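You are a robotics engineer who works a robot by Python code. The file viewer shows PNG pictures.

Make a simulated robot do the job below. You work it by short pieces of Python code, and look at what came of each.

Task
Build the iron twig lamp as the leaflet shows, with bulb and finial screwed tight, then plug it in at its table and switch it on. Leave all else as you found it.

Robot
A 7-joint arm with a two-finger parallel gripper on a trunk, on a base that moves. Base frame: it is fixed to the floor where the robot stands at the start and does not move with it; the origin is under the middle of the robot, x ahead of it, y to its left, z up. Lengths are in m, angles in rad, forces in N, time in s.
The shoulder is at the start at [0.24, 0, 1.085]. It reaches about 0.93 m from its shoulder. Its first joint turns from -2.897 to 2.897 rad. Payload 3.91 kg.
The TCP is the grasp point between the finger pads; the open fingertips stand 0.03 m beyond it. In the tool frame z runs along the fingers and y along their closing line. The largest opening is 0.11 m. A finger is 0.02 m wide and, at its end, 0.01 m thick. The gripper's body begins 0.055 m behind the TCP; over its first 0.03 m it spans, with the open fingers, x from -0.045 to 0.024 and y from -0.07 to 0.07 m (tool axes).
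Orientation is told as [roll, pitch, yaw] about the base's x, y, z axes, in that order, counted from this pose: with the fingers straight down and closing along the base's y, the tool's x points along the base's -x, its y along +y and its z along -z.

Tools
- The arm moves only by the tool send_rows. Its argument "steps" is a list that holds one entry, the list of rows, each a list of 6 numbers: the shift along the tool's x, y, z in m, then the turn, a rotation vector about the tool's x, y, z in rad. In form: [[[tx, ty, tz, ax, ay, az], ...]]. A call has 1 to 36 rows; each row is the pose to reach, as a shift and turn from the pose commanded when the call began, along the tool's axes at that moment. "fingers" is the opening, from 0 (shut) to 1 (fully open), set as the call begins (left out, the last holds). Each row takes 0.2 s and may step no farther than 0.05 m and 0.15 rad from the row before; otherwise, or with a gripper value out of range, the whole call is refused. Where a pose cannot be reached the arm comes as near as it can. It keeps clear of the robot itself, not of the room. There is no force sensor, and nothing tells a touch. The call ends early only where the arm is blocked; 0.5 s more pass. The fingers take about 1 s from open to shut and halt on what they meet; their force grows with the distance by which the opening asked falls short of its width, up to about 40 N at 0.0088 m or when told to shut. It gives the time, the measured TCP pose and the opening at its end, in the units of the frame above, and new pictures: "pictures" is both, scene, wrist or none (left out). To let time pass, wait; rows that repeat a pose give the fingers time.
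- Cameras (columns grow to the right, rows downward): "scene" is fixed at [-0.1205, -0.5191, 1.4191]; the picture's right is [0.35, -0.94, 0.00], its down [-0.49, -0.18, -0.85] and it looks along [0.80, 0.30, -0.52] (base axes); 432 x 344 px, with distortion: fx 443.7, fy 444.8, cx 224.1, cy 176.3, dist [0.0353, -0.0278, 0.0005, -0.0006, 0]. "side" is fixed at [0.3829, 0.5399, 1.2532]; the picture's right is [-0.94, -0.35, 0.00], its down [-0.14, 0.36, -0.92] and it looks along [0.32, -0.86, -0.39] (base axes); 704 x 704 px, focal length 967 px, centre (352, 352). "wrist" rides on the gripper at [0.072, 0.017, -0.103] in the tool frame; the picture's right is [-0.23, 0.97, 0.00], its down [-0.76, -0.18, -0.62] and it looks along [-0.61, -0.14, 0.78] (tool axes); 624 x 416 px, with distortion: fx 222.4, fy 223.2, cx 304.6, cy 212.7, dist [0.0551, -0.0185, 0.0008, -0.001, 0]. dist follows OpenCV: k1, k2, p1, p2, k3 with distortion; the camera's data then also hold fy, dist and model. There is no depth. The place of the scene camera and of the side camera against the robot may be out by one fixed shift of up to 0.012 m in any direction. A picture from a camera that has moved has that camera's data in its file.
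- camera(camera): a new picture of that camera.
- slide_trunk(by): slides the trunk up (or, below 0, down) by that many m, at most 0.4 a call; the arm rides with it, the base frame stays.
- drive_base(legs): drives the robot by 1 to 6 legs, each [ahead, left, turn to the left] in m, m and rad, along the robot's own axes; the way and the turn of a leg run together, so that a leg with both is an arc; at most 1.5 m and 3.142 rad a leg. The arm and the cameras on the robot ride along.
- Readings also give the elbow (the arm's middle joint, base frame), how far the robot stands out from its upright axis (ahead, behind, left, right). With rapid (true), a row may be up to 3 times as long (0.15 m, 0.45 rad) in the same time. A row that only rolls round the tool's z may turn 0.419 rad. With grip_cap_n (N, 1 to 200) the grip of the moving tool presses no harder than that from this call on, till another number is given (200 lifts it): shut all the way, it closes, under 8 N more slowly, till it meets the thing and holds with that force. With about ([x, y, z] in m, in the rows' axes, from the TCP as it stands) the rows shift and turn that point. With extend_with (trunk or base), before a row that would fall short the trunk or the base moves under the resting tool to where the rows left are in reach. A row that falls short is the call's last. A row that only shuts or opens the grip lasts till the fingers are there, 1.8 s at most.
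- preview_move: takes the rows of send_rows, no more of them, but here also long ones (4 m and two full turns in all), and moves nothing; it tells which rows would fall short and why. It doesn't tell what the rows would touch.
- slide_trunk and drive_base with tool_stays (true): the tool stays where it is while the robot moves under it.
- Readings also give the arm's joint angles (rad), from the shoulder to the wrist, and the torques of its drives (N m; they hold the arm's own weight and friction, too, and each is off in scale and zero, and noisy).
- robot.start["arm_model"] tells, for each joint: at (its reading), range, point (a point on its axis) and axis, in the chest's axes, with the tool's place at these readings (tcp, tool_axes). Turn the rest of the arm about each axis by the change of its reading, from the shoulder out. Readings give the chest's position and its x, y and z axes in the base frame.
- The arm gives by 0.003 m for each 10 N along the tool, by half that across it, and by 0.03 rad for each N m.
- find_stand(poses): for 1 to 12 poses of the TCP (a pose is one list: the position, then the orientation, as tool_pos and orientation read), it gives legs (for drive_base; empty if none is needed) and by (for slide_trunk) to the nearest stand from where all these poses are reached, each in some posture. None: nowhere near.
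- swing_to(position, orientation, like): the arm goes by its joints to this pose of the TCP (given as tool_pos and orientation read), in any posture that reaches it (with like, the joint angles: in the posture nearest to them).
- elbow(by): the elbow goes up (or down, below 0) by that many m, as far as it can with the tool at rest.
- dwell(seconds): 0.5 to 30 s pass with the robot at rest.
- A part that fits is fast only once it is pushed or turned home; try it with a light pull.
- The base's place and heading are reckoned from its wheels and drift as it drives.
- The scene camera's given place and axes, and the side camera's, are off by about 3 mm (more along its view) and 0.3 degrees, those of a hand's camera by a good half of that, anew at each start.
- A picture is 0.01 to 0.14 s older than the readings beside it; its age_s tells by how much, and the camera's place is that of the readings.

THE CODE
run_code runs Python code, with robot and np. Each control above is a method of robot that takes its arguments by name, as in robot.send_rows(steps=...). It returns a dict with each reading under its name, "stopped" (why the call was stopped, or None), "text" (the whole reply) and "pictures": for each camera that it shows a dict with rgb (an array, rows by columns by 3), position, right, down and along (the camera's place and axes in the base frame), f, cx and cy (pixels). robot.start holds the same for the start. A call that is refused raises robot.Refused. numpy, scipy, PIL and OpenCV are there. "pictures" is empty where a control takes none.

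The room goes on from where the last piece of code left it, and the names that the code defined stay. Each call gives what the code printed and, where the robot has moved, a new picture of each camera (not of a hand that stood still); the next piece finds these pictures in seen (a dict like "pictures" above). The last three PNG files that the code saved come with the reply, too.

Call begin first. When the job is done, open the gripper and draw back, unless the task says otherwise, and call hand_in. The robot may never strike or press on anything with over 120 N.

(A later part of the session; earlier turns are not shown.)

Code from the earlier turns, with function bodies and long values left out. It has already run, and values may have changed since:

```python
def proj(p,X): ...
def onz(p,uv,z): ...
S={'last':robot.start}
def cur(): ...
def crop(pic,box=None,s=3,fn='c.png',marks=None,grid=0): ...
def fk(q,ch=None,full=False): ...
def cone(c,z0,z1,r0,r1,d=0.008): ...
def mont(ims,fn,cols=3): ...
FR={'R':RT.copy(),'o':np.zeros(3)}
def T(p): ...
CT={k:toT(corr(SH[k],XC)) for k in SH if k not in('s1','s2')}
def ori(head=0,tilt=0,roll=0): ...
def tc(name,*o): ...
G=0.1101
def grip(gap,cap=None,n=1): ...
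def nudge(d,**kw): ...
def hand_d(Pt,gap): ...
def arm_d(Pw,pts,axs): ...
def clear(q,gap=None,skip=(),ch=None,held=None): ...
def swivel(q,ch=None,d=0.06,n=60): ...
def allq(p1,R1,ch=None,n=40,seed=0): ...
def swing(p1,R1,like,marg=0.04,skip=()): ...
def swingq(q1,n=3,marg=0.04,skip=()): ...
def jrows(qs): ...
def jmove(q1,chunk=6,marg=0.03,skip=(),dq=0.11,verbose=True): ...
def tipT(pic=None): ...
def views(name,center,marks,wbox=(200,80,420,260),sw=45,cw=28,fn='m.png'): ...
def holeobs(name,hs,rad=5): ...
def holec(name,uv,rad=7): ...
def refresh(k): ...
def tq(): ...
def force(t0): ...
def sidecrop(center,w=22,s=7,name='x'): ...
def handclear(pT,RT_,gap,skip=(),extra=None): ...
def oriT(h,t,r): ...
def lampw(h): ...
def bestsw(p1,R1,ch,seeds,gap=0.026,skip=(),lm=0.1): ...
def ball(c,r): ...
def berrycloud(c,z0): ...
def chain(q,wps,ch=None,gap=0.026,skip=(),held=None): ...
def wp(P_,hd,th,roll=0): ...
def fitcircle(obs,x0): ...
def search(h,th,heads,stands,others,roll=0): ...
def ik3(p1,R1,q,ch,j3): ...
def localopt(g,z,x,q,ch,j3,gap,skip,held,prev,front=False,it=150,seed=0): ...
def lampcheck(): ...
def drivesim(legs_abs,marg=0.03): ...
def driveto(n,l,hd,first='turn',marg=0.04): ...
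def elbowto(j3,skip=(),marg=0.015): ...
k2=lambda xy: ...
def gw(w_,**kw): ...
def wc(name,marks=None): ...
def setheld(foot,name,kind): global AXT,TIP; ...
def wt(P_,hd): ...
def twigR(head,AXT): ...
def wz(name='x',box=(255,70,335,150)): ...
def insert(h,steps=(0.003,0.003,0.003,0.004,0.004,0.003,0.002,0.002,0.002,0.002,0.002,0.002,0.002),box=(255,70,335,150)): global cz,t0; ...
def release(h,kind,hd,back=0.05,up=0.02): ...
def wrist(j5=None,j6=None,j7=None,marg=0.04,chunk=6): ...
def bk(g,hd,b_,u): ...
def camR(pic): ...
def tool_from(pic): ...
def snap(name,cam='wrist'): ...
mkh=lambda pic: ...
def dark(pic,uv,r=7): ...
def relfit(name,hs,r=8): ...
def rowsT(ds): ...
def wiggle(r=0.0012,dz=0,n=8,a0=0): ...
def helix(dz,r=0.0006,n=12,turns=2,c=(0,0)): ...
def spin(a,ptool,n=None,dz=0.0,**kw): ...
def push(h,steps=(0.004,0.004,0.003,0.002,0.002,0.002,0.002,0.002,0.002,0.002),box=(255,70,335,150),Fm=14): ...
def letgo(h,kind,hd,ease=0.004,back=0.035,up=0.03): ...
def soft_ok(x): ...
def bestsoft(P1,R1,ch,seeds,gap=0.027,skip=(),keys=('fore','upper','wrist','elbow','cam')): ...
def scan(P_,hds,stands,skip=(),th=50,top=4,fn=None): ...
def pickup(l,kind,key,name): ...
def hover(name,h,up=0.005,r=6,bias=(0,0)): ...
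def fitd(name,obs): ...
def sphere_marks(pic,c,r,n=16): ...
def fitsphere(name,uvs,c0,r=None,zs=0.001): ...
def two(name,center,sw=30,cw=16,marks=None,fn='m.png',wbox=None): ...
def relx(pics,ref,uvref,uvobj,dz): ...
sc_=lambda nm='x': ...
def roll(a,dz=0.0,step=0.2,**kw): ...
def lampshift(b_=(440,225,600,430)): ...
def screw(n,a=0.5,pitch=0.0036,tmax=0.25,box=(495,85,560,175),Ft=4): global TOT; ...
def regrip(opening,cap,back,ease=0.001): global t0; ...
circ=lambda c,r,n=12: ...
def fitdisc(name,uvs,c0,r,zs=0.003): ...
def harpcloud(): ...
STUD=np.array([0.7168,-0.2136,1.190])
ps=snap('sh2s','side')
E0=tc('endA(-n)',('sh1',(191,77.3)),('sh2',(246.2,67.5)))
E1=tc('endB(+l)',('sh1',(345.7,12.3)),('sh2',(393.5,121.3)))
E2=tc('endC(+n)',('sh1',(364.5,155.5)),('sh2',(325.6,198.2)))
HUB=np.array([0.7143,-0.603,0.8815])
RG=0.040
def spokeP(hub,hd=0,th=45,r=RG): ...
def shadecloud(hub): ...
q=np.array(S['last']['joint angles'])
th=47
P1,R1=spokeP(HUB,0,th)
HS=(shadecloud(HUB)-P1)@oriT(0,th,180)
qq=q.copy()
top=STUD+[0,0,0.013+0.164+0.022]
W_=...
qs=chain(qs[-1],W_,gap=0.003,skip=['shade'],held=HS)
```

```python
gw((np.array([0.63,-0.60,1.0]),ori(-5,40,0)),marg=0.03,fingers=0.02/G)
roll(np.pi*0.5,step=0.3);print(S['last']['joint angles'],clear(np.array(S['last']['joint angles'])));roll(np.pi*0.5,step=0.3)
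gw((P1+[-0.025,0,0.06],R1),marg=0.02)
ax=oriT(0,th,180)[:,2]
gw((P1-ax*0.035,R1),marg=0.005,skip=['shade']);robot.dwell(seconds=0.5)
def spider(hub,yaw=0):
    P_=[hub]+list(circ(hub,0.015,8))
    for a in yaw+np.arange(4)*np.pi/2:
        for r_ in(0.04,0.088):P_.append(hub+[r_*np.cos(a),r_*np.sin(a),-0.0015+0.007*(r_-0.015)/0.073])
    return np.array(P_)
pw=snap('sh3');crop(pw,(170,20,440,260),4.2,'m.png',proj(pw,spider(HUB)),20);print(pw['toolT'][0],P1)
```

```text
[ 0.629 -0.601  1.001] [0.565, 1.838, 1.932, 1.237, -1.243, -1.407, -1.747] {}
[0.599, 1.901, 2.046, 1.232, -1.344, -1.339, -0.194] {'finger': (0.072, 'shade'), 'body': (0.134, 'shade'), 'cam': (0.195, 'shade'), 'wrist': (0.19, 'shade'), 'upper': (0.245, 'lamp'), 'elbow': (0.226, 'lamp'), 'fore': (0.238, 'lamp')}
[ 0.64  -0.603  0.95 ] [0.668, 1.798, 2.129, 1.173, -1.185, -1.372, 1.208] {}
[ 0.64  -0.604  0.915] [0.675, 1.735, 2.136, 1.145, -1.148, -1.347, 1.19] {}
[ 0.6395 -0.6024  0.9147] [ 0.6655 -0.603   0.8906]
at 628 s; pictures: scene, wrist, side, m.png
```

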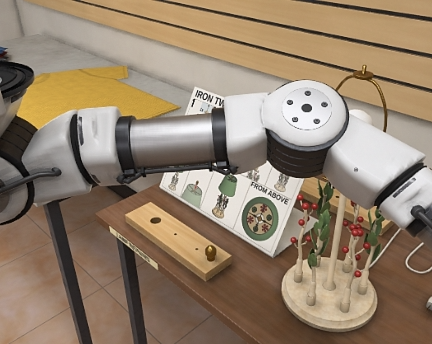

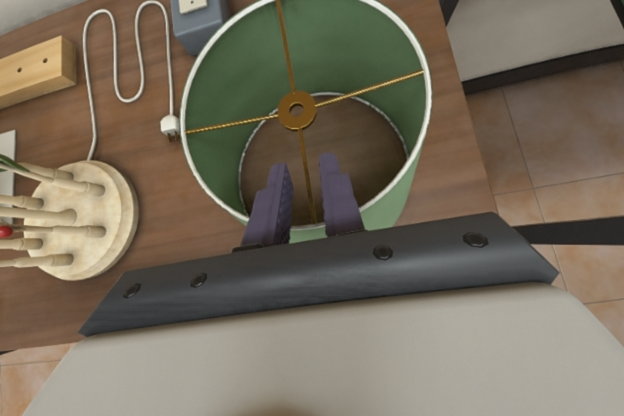

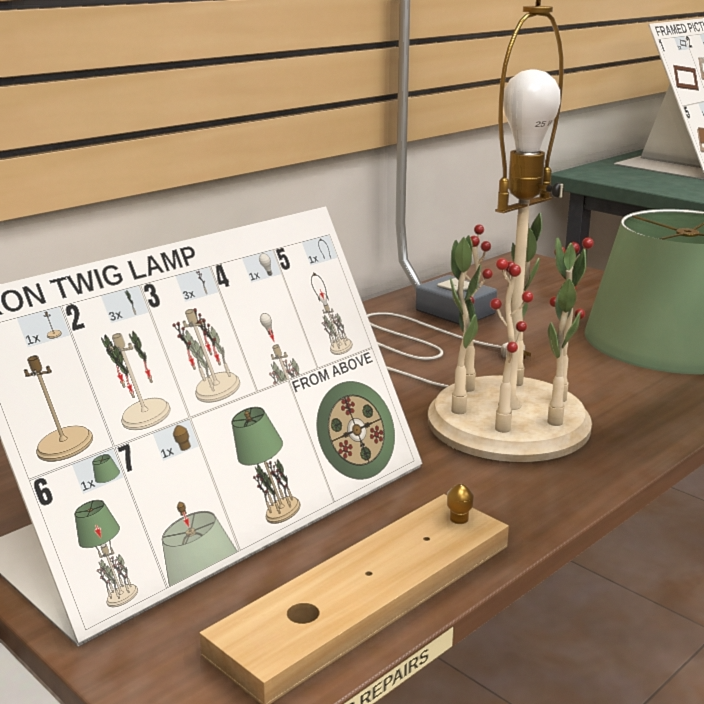

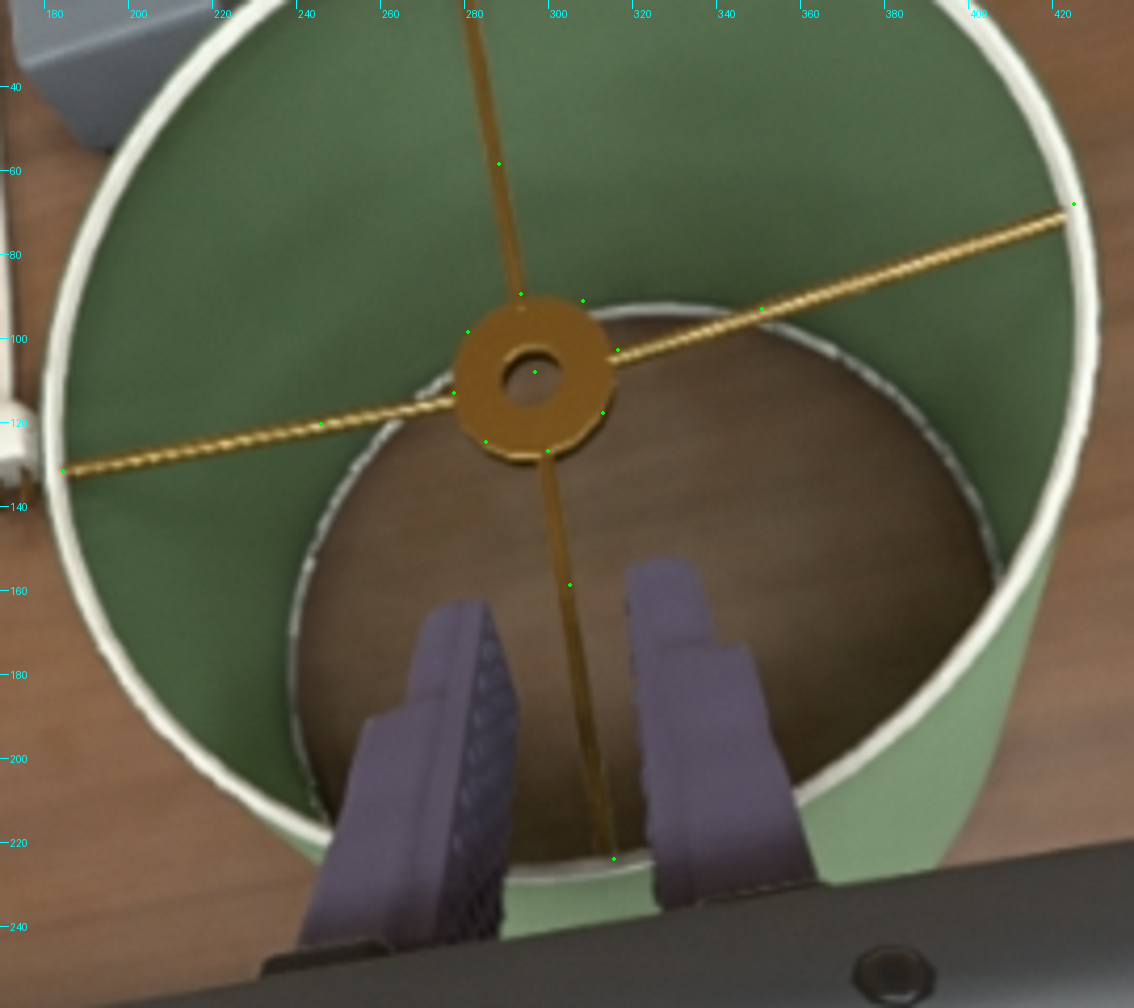

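```python
Xh=onz(CT['sh3'],(296.2,109.0),0.8815);print(Xh)
d=spokeP(Xh,0,th)[0]-CT['sh3']['toolT'][0];nudge(d,step=0.01);robot.dwell(seconds=0.5)
pw=snap('sh4');crop(pw,(220,70,390,250),5.5,'m.png',proj(pw,spider(Xh)),10);print(pw['toolT'][0]-spokeP(Xh,0,th)[0])
```

```text
[ 0.7138 -0.6024  0.8815]
[0.0002 0.0014 0.0003]
at 630 s; pictures: scene, wrist, side, m.png
```

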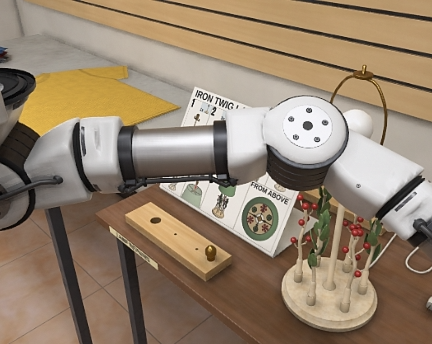

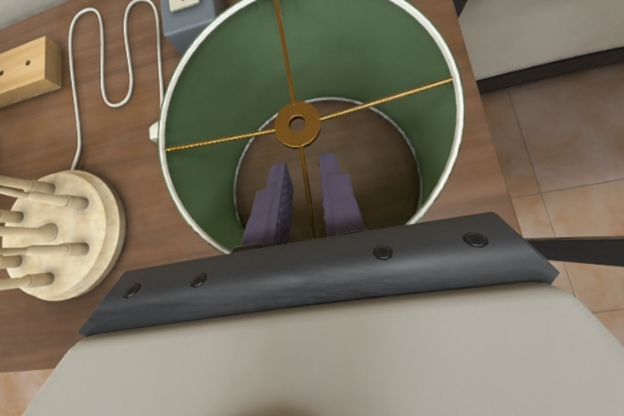

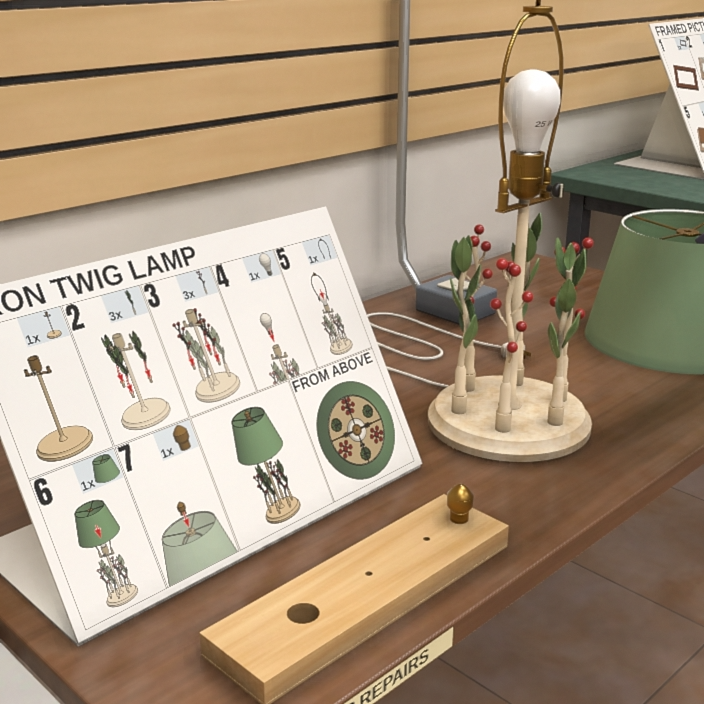

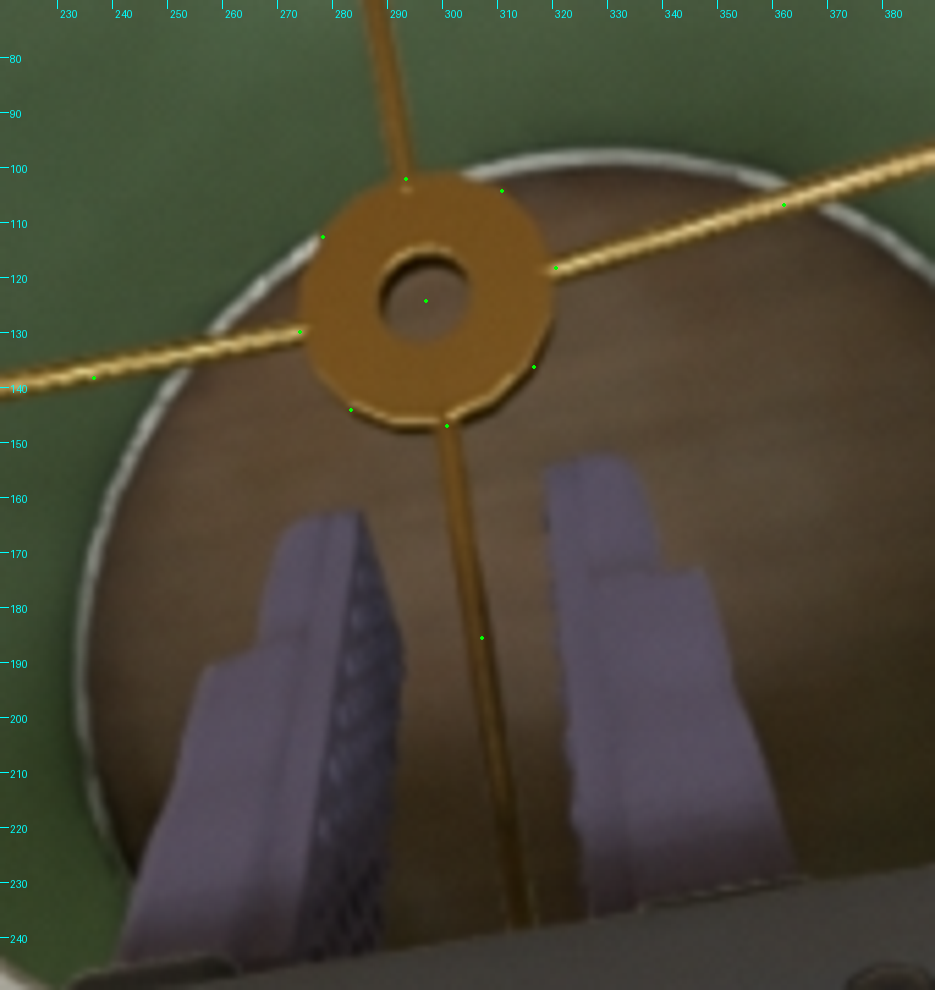

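```python
nudge([0,-0.001,0]);r=grip(0.008,cap=40);r=grip(0,n=3);print(r['finger_gap']);robot.dwell(seconds=0.5);t0=tq()
pw=snap('sh5');ims=[crop(pw,(140,0,480,260),2.6,None,None,20)];s0=crop(snap('x','side'),(575,195,704,385),3.5,None,None,20)
nudge([0,0,0.004],step=0.002);print(force(t0));nudge([0,0,0.008],step=0.003);robot.dwell(seconds=1.0);print(force(t0),S['last']['finger_gap'])
ims.append(crop(snap('sh6'),(140,0,480,260),2.6,None,None,20));mont(ims,'m.png',2);mont([s0,crop(snap('x','side'),(575,195,704,385),3.5,None,None,20)],'a.png',2)
```

```text
0.0022
(array([-0.4,  0.5, -0.9]), array([-0.07, -0.15,  0.  ]))
(array([-0.7, -0.2, -0.8]), array([ 0.09, -0.03,  0.11])) 0.002
at 635 s; pictures: scene, wrist, side, m.png, a.png
```

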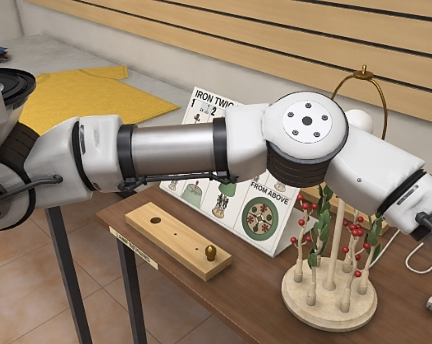

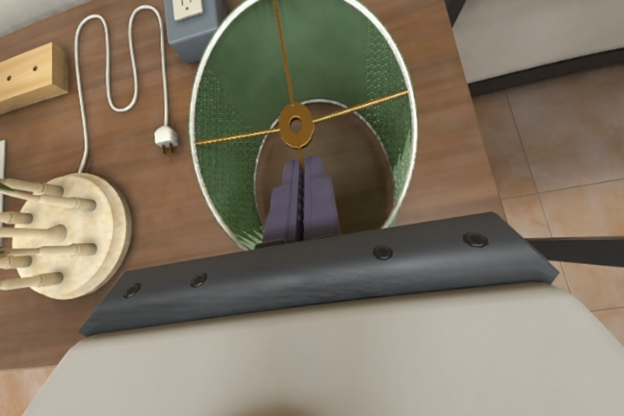

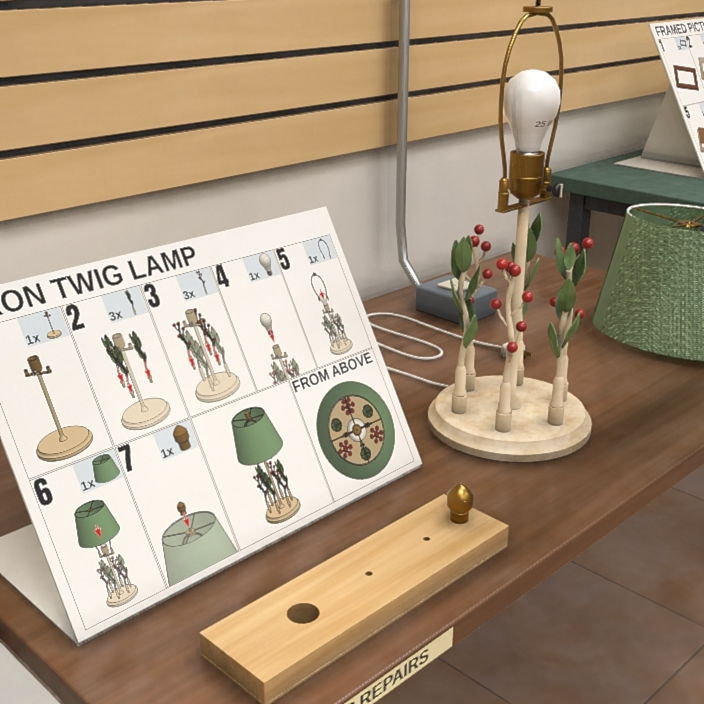

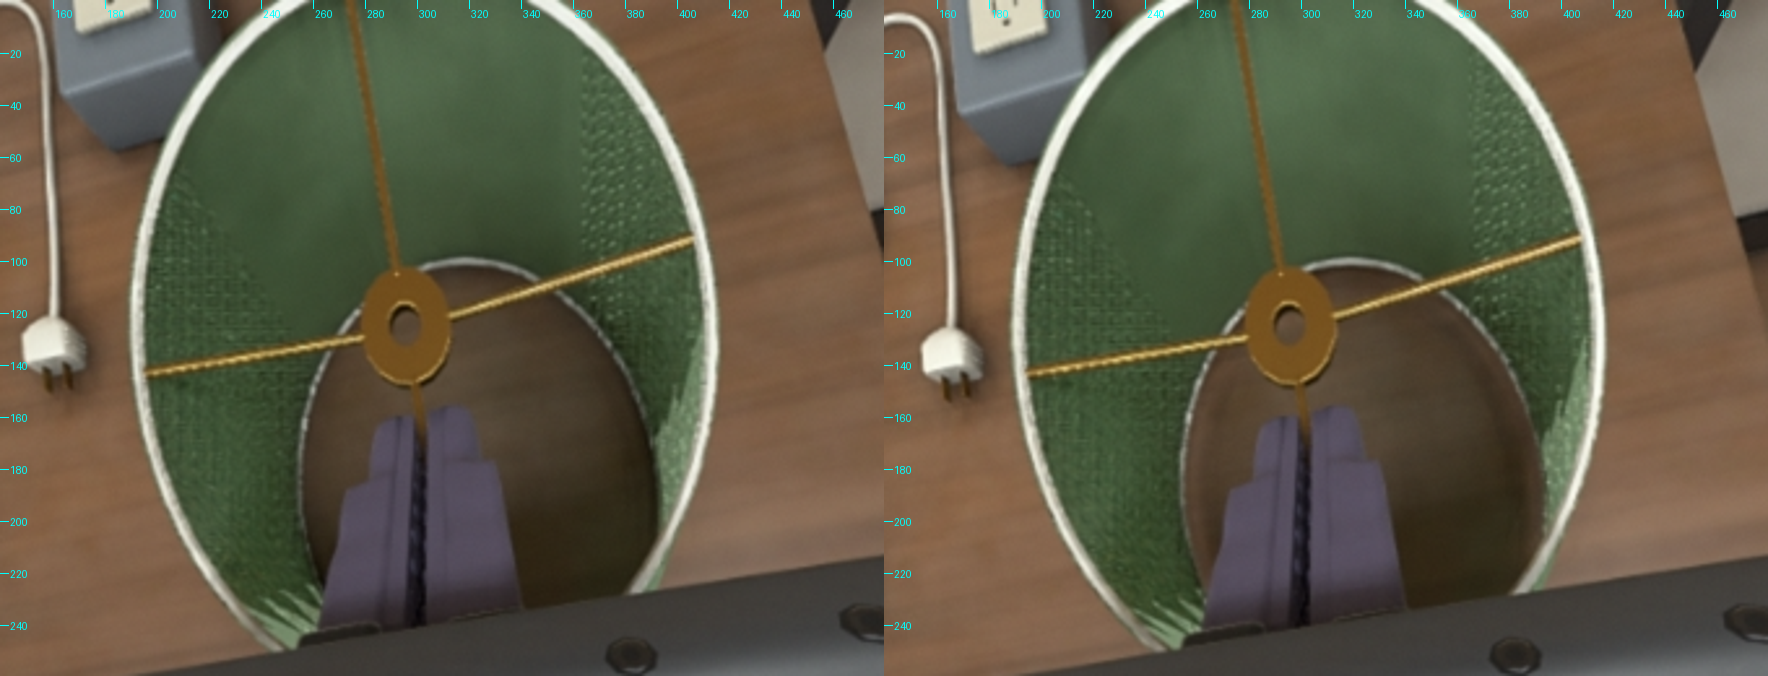

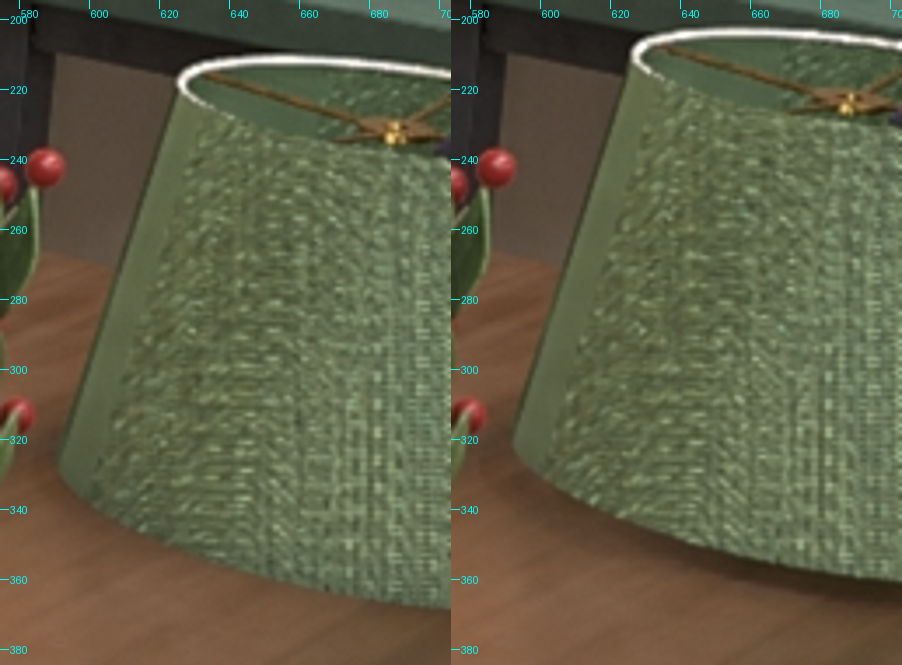

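```python
nudge([0,0,-0.0115],step=0.003);robot.dwell(seconds=0.5);print(force(t0))
ims=[]
r=grip(0,cap=10,n=3);robot.dwell(seconds=0.5);print(r['finger_gap']);ims.append(crop(snap('x'),(140,0,480,260),1.9,None,None,20))
r=grip(0.02);robot.dwell(seconds=0.5);print(r['finger_gap']);ims.append(crop(snap('x'),(140,0,480,260),1.9,None,None,20))
robot.dwell(seconds=3);ims.append(crop(snap('sh7'),(140,0,480,260),1.9,None,None,20));mont(ims,'m.png',3)
```

```text
(array([-0.3,  0.5, -1. ]), array([-0.07, -0.02, -0.03]))
0.0022
0.0201
at 643 s; pictures: scene, wrist, side, m.png
```

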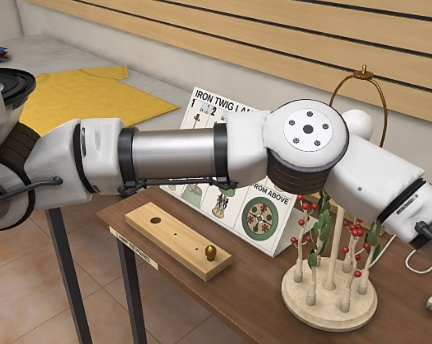

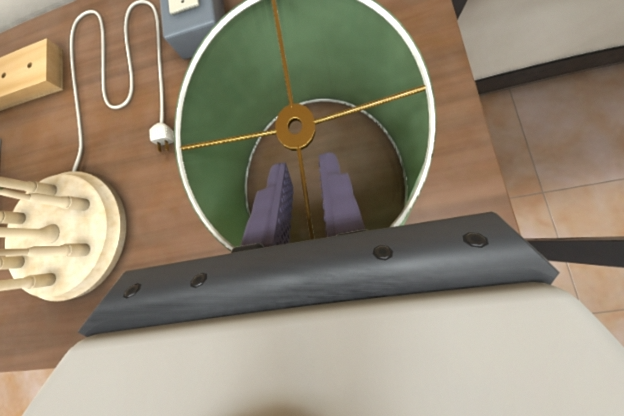

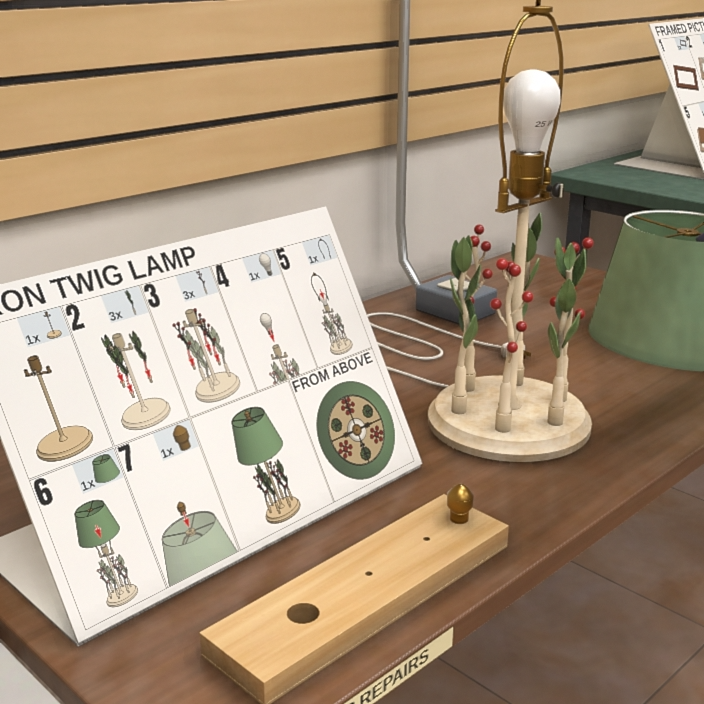

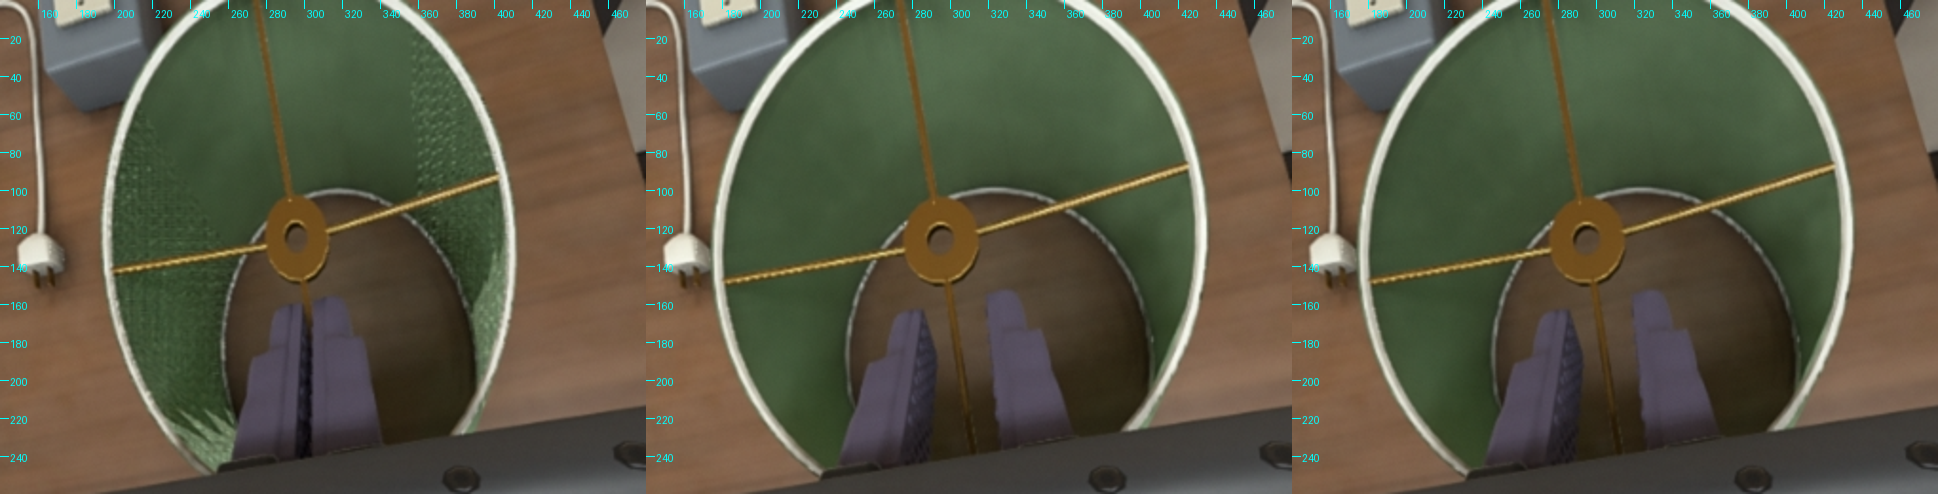

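```python
nudge(-ax*0.035,step=0.012);robot.dwell(seconds=0.5);ims=[crop(CT['sh3'],(160,0,450,260),2.2,None,None,20),crop(snap('sh8'),(160,0,450,260),2.2,None,None,20)]
robot.dwell(seconds=20);ims.append(crop(snap('sh9'),(160,0,450,260),2.2,None,None,20));mont(ims,'m.png',3)
mont([crop(CT['sh2s'],(575,195,704,385),3.5,None,None,20),crop(snap('x','side'),(575,195,704,385),3.5,None,None,20)],'a.png',2)
```

```text
at 664 s; pictures: scene, wrist, side, m.png, a.png
```

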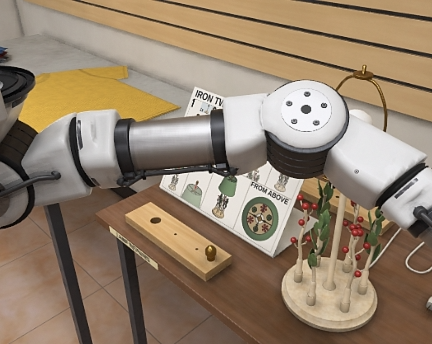

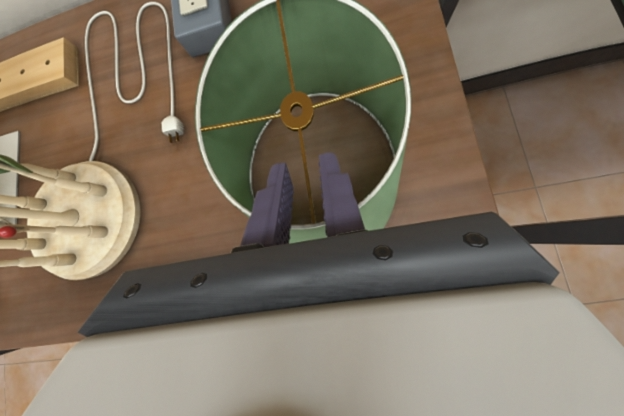

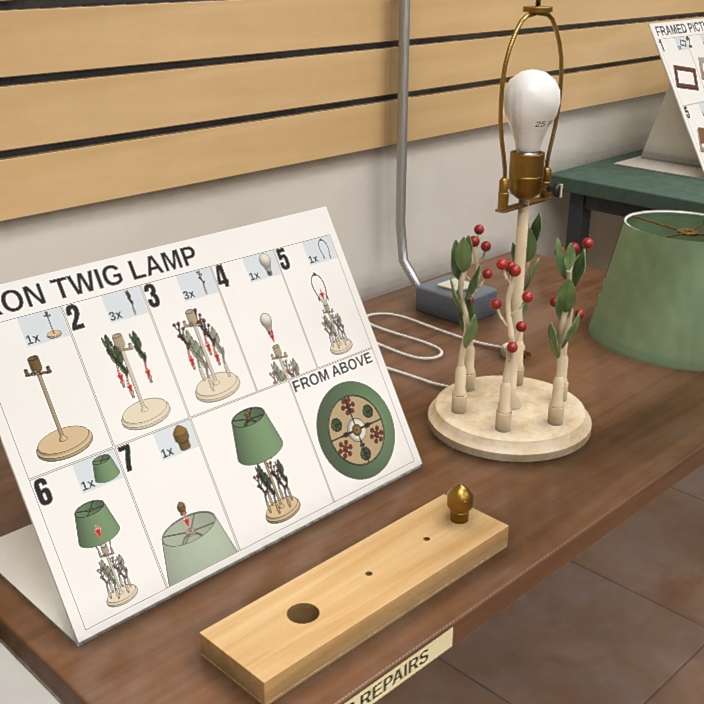

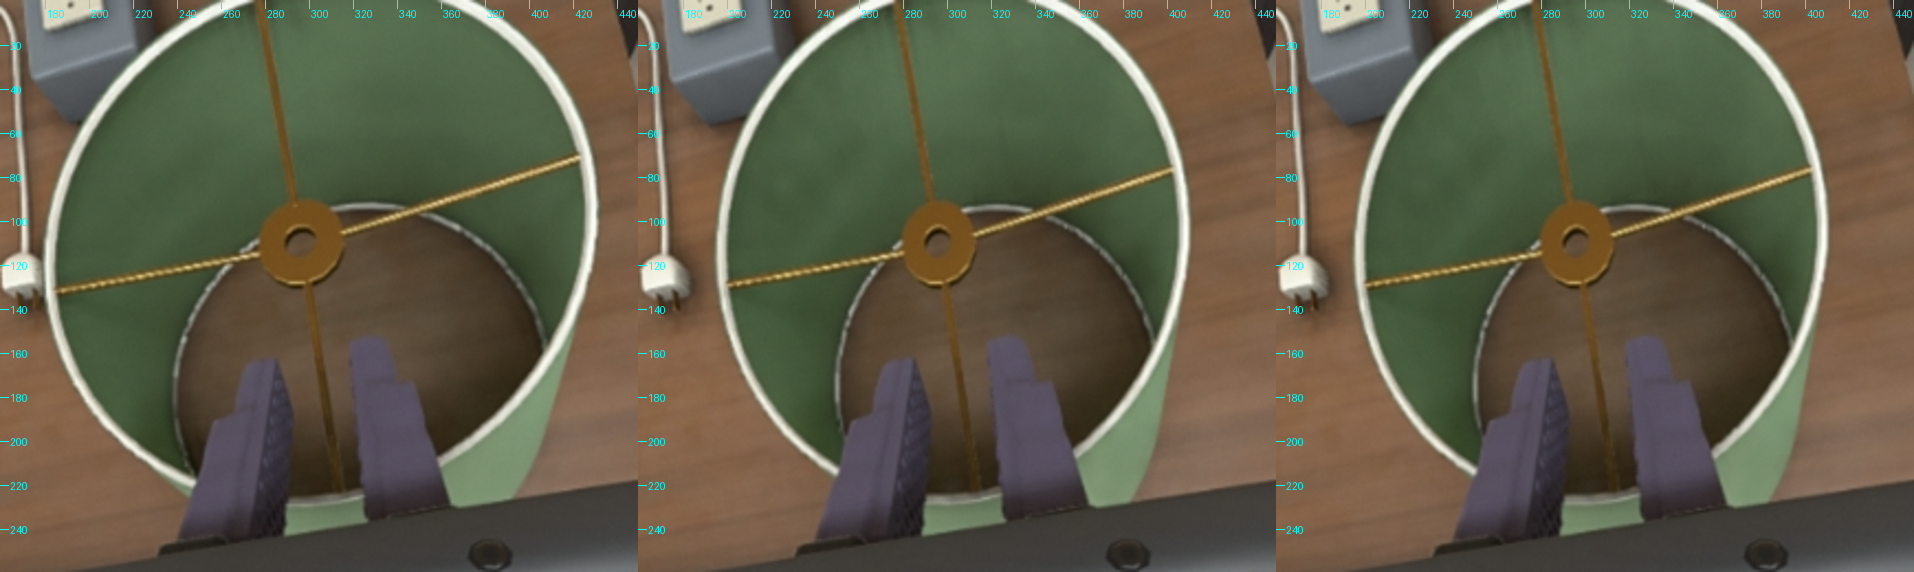

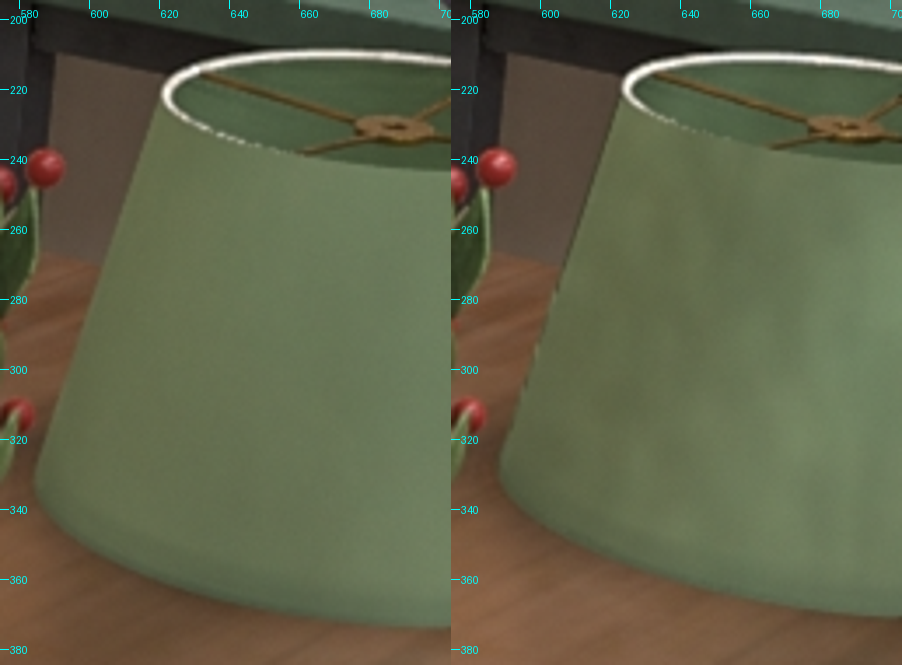

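```python
CP=np.array([-0.0045,0,0.0245]);th=45
def hubP(hubtop,hd=-45,th=45):
    R_=oriT(hd,th,180);return np.array(hubtop)+[0,0,-0.0018]-R_@CP,ori(hd,th,180)
print(tc('hub',('sh1',(291.7,120.2)),('sh2',(298.8,150.7)),('sh3',(296.2,109.0)),('sh4',(296.9,123.6))))
HUB=np.array([0.714,-0.6027,0.8812])
P1,R1=hubP(HUB);HS=(shadecloud(HUB)-P1)@oriT(-45,45,180);print({k:round(float(v.min()),3) for k,v in hand_d(HS,0.03).items()})
q=np.array(S['last']['joint angles']);ax=oriT(-45,45,180)[:,2]
qs=chain(q,[(np.array([0.64,-0.59,0.96]),ori(-10,45,180)),(P1-ax*0.05+[0,0,0.015],R1),(P1,R1)],gap=0.04,skip=['shade'])
top=STUD+[0,0,0.013+0.164+0.022]
W_=[hubP(HUB+[0,0,0.1]),hubP([0.70,-0.54,1.2],-40),hubP([0.70,-0.48,top[2]],-35),hubP(top,-35),hubP(STUD+[0,0,0.11],-42),hubP(STUD+[0,0,0.035]),hubP(STUD+[0,0,0.008])]
qs=chain(qs[-1],W_,gap=0.03,skip=['shade'],held=HS)
```

```text
hub [ 0.7139 -0.6025  0.8813] [ 0.1 -0.8] [-0.2  0.8] [ 0.1 -0.1] [0.3 0.5]
[ 0.7139 -0.6025  0.8813]
{'finger': 0.042, 'body': 0.018, 'cam': 0.112, 'wrist': 0.07}
ok   [ 0.64 -0.59  0.96] [ 0.55  1.88  2.11  1.35 -1.19 -1.25  1.29] elb [ 0.51 -0.23  1.24] {}
ok   [ 0.679 -0.568  0.95 ] [ 0.27  1.92  2.11  1.54 -1.07 -0.71  1.72] elb [ 0.55 -0.14  1.25] {}
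ok   [ 0.704 -0.593  0.9  ] [ 0.35  1.79  2.16  1.35 -1.05 -0.65  1.77] elb [ 0.55 -0.17  1.21] {}
ok   [ 0.704 -0.593  1.   ] [ 0.31  1.95  2.07  1.39 -1.28 -0.7   1.94] elb [ 0.54 -0.15  1.26] {'held': (0.014, 'table')}
ok   [ 0.689 -0.531  1.219] [ 0.08  2.14  1.63  1.46 -1.52 -1.07  2.17] elb [ 0.53 -0.08  1.34] {}
ok   [ 0.688 -0.472  1.408] [ 0.13  2.14  1.18  1.14 -1.42 -1.56  2.41] elb [ 0.52 -0.09  1.35] {}
ok   [ 0.705 -0.205  1.408] [-0.56  1.95  0.77  1.61 -1.59 -1.66  2.57] elb [0.51 0.13 1.3 ] {'held': (0.022, 'harpL')}
ok   [ 0.706 -0.204  1.319] [-0.62  1.75  0.82  1.83 -1.55 -1.56  2.61] elb [0.52 0.16 1.23] {}
ok   [ 0.707 -0.204  1.244] [-0.67  1.6   0.91  1.98 -1.48 -1.48  2.64] elb [0.52 0.18 1.18] {'finger': (0.019, 'harpL')}
ok   [ 0.707 -0.204  1.217] [-0.69  1.55  0.95  2.03 -1.44 -1.46  2.63] elb [0.52 0.19 1.16] {'finger': (0.002, 'harpL')}
at 664 s; pictures: none, as the robot has not moved
```

```python
import inspect
print(cur())
```

```text
(array([ 0.3173, -0.808 ,  0.9148]), array([[ 0.6168, -0.4309,  0.6587],
       [-0.2984, -0.9024, -0.3109],
       [ 0.7284, -0.0048, -0.6851]]))
at 664 s; pictures: none, as the robot has not moved
```

```python
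P1,R1=hubP(HUB);print(P1,ax)
grip(0.04,cap=5)
gw(([0.64,-0.59,0.96],ori(-10,45,180)),skip=('shade',))
gw((P1-ax*0.05+[0,0,0.015],R1),skip=('shade',))
p=snap('hb0');crop(p,None,2,'c.png',proj(p,spider(HUB)))
```

```text
[ 0.704  -0.5927  0.8999] [ 0.5    -0.5    -0.7071]
[ 0.64  -0.593  0.96 ] [0.552, 1.864, 2.089, 1.337, -1.173, -1.26, 1.29] {}
[ 0.68  -0.568  0.953] [0.227, 1.859, 2.011, 1.545, -1.044, -0.77, 1.794] {}
at 667 s; pictures: scene, wrist, side, c.png
```

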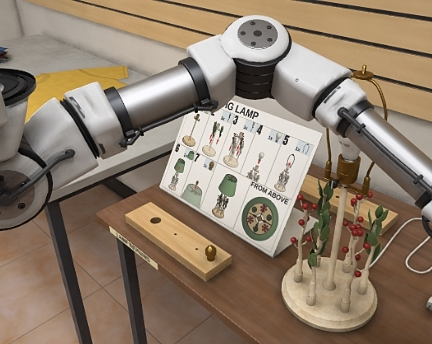

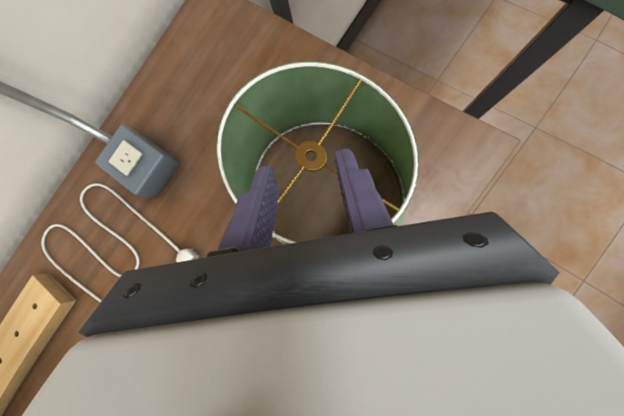

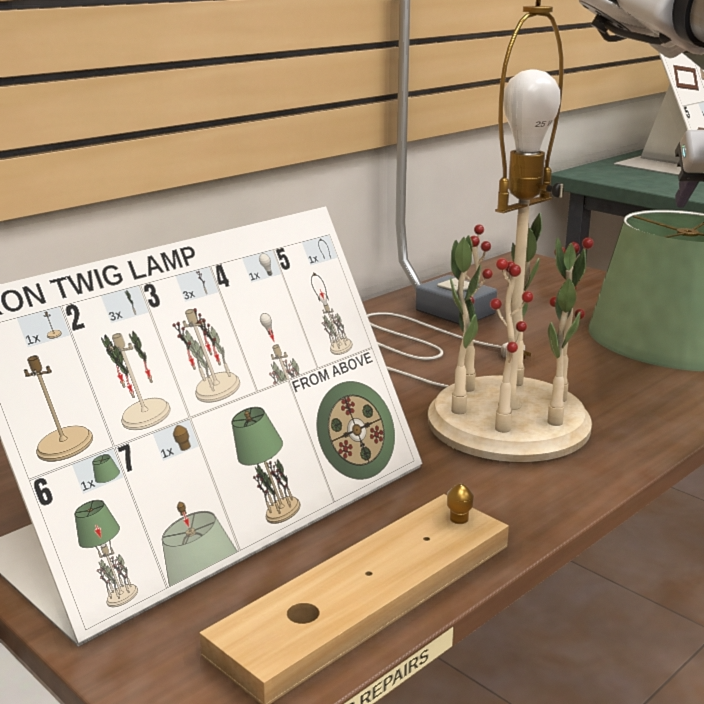

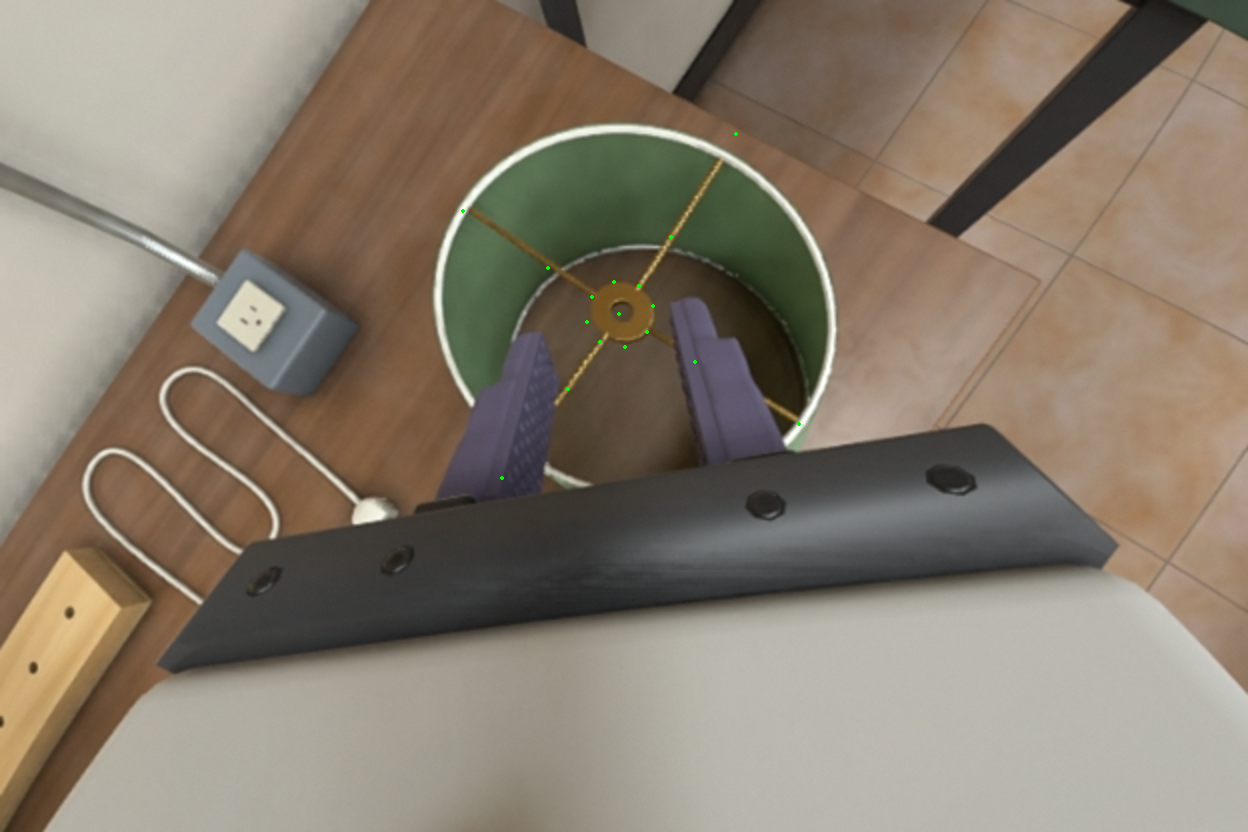

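```python
gw((P1-ax*0.015+[0,0,0.006],R1),skip=('shade',))
p=snap('hb1');u=proj(p,HUB);print(u,p['toolT'][0]);crop(p,(u[0]-80,u[1]-60,u[0]+80,u[1]+70),7,'c.png',proj(p,spider(HUB)),10)
```

```text
[ 0.696 -0.585  0.915] [0.286, 1.77, 2.04, 1.414, -1.026, -0.742, 1.827] {}
[305.8078 169.0344] [ 0.6949 -0.5847  0.9153]
at 668 s; pictures: scene, wrist, side, c.png
```

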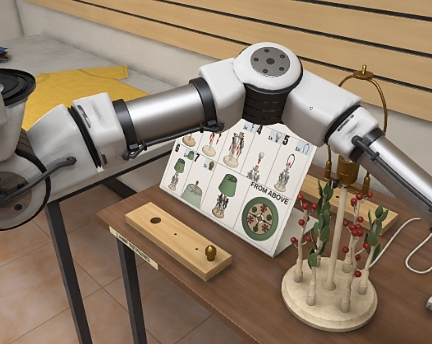

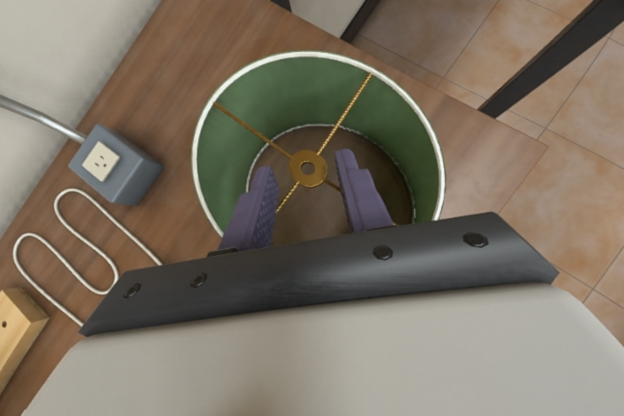

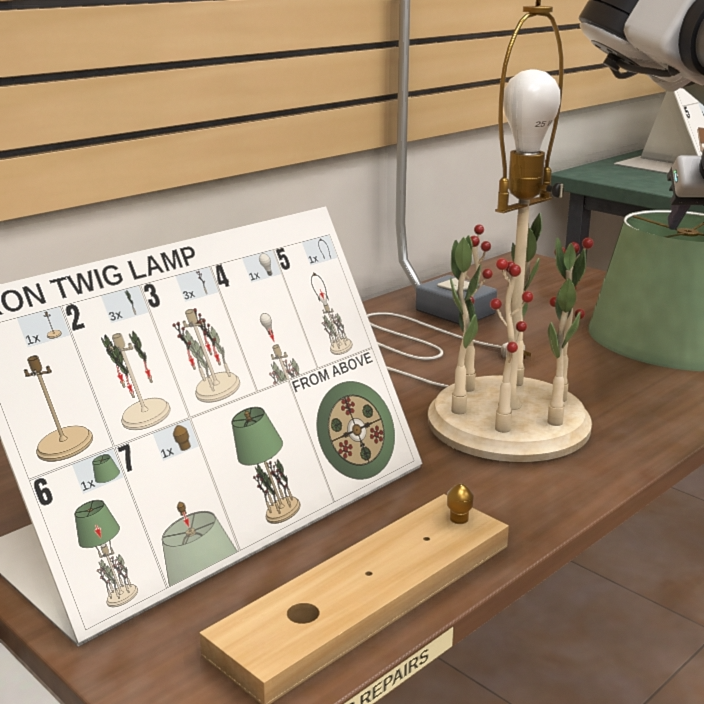

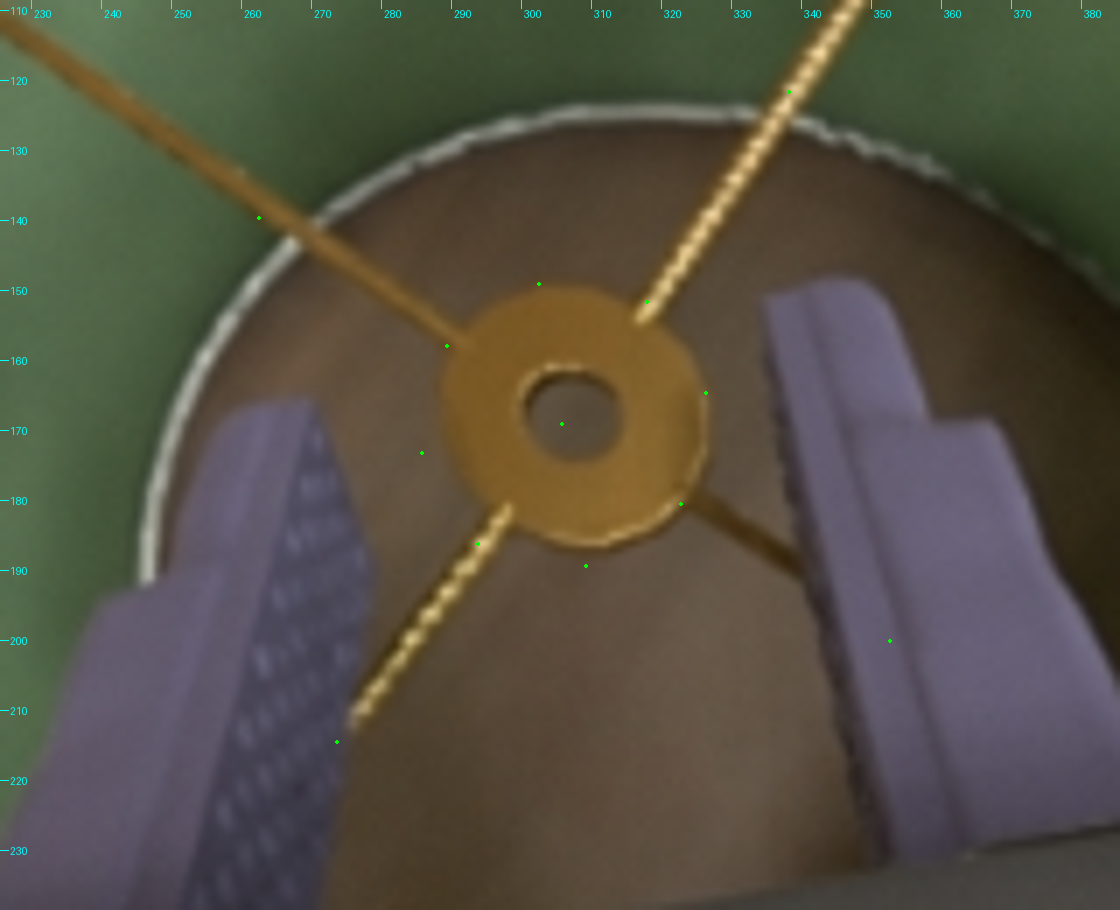

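```python
h1=onz(CT['hb1'],(307.3,167.7),HUB[2]);h0=onz(CT['hb0'],(310.8,155.3),HUB[2]);print(h0,h1)
HUB=(h0+h1)/2
P1,R1=hubP(HUB)
t0=tq()
gw((P1+[0,0,0.004],R1),skip=('shade',));gw((P1,R1),skip=('shade',));print(force(t0))
p=snap('hb2');u=proj(p,HUB);print(u,p['toolT'][0])
pt,Rt=p['toolT'];print('expected uv',proj(p,pt+Rt@CP+[0,0,0.0018]))
a=crop(p,(u[0]-70,u[1]-55,u[0]+70,u[1]+65),6,None,proj(p,spider(HUB)),10);b=crop(snap('x','side'),(620,150,704,260),6.5,None);mont([a,b],'m.png',2)
```

```text
[ 0.7134 -0.6044  0.8812] [ 0.7137 -0.6041  0.8812]
[ 0.704 -0.594  0.904] [0.312, 1.731, 2.046, 1.349, -1.018, -0.716, 1.843] {}
[ 0.703 -0.594  0.901] [0.312, 1.73, 2.049, 1.347, -1.012, -0.712, 1.85] {}
(array([-1.3,  2.6,  1.3]), array([-0.21, -0.07,  0.02]))
[306.5439 178.895 ] [ 0.703  -0.593   0.9009]
expected uv [306.0118 180.6005]
at 669 s; pictures: scene, wrist, side, m.png
```

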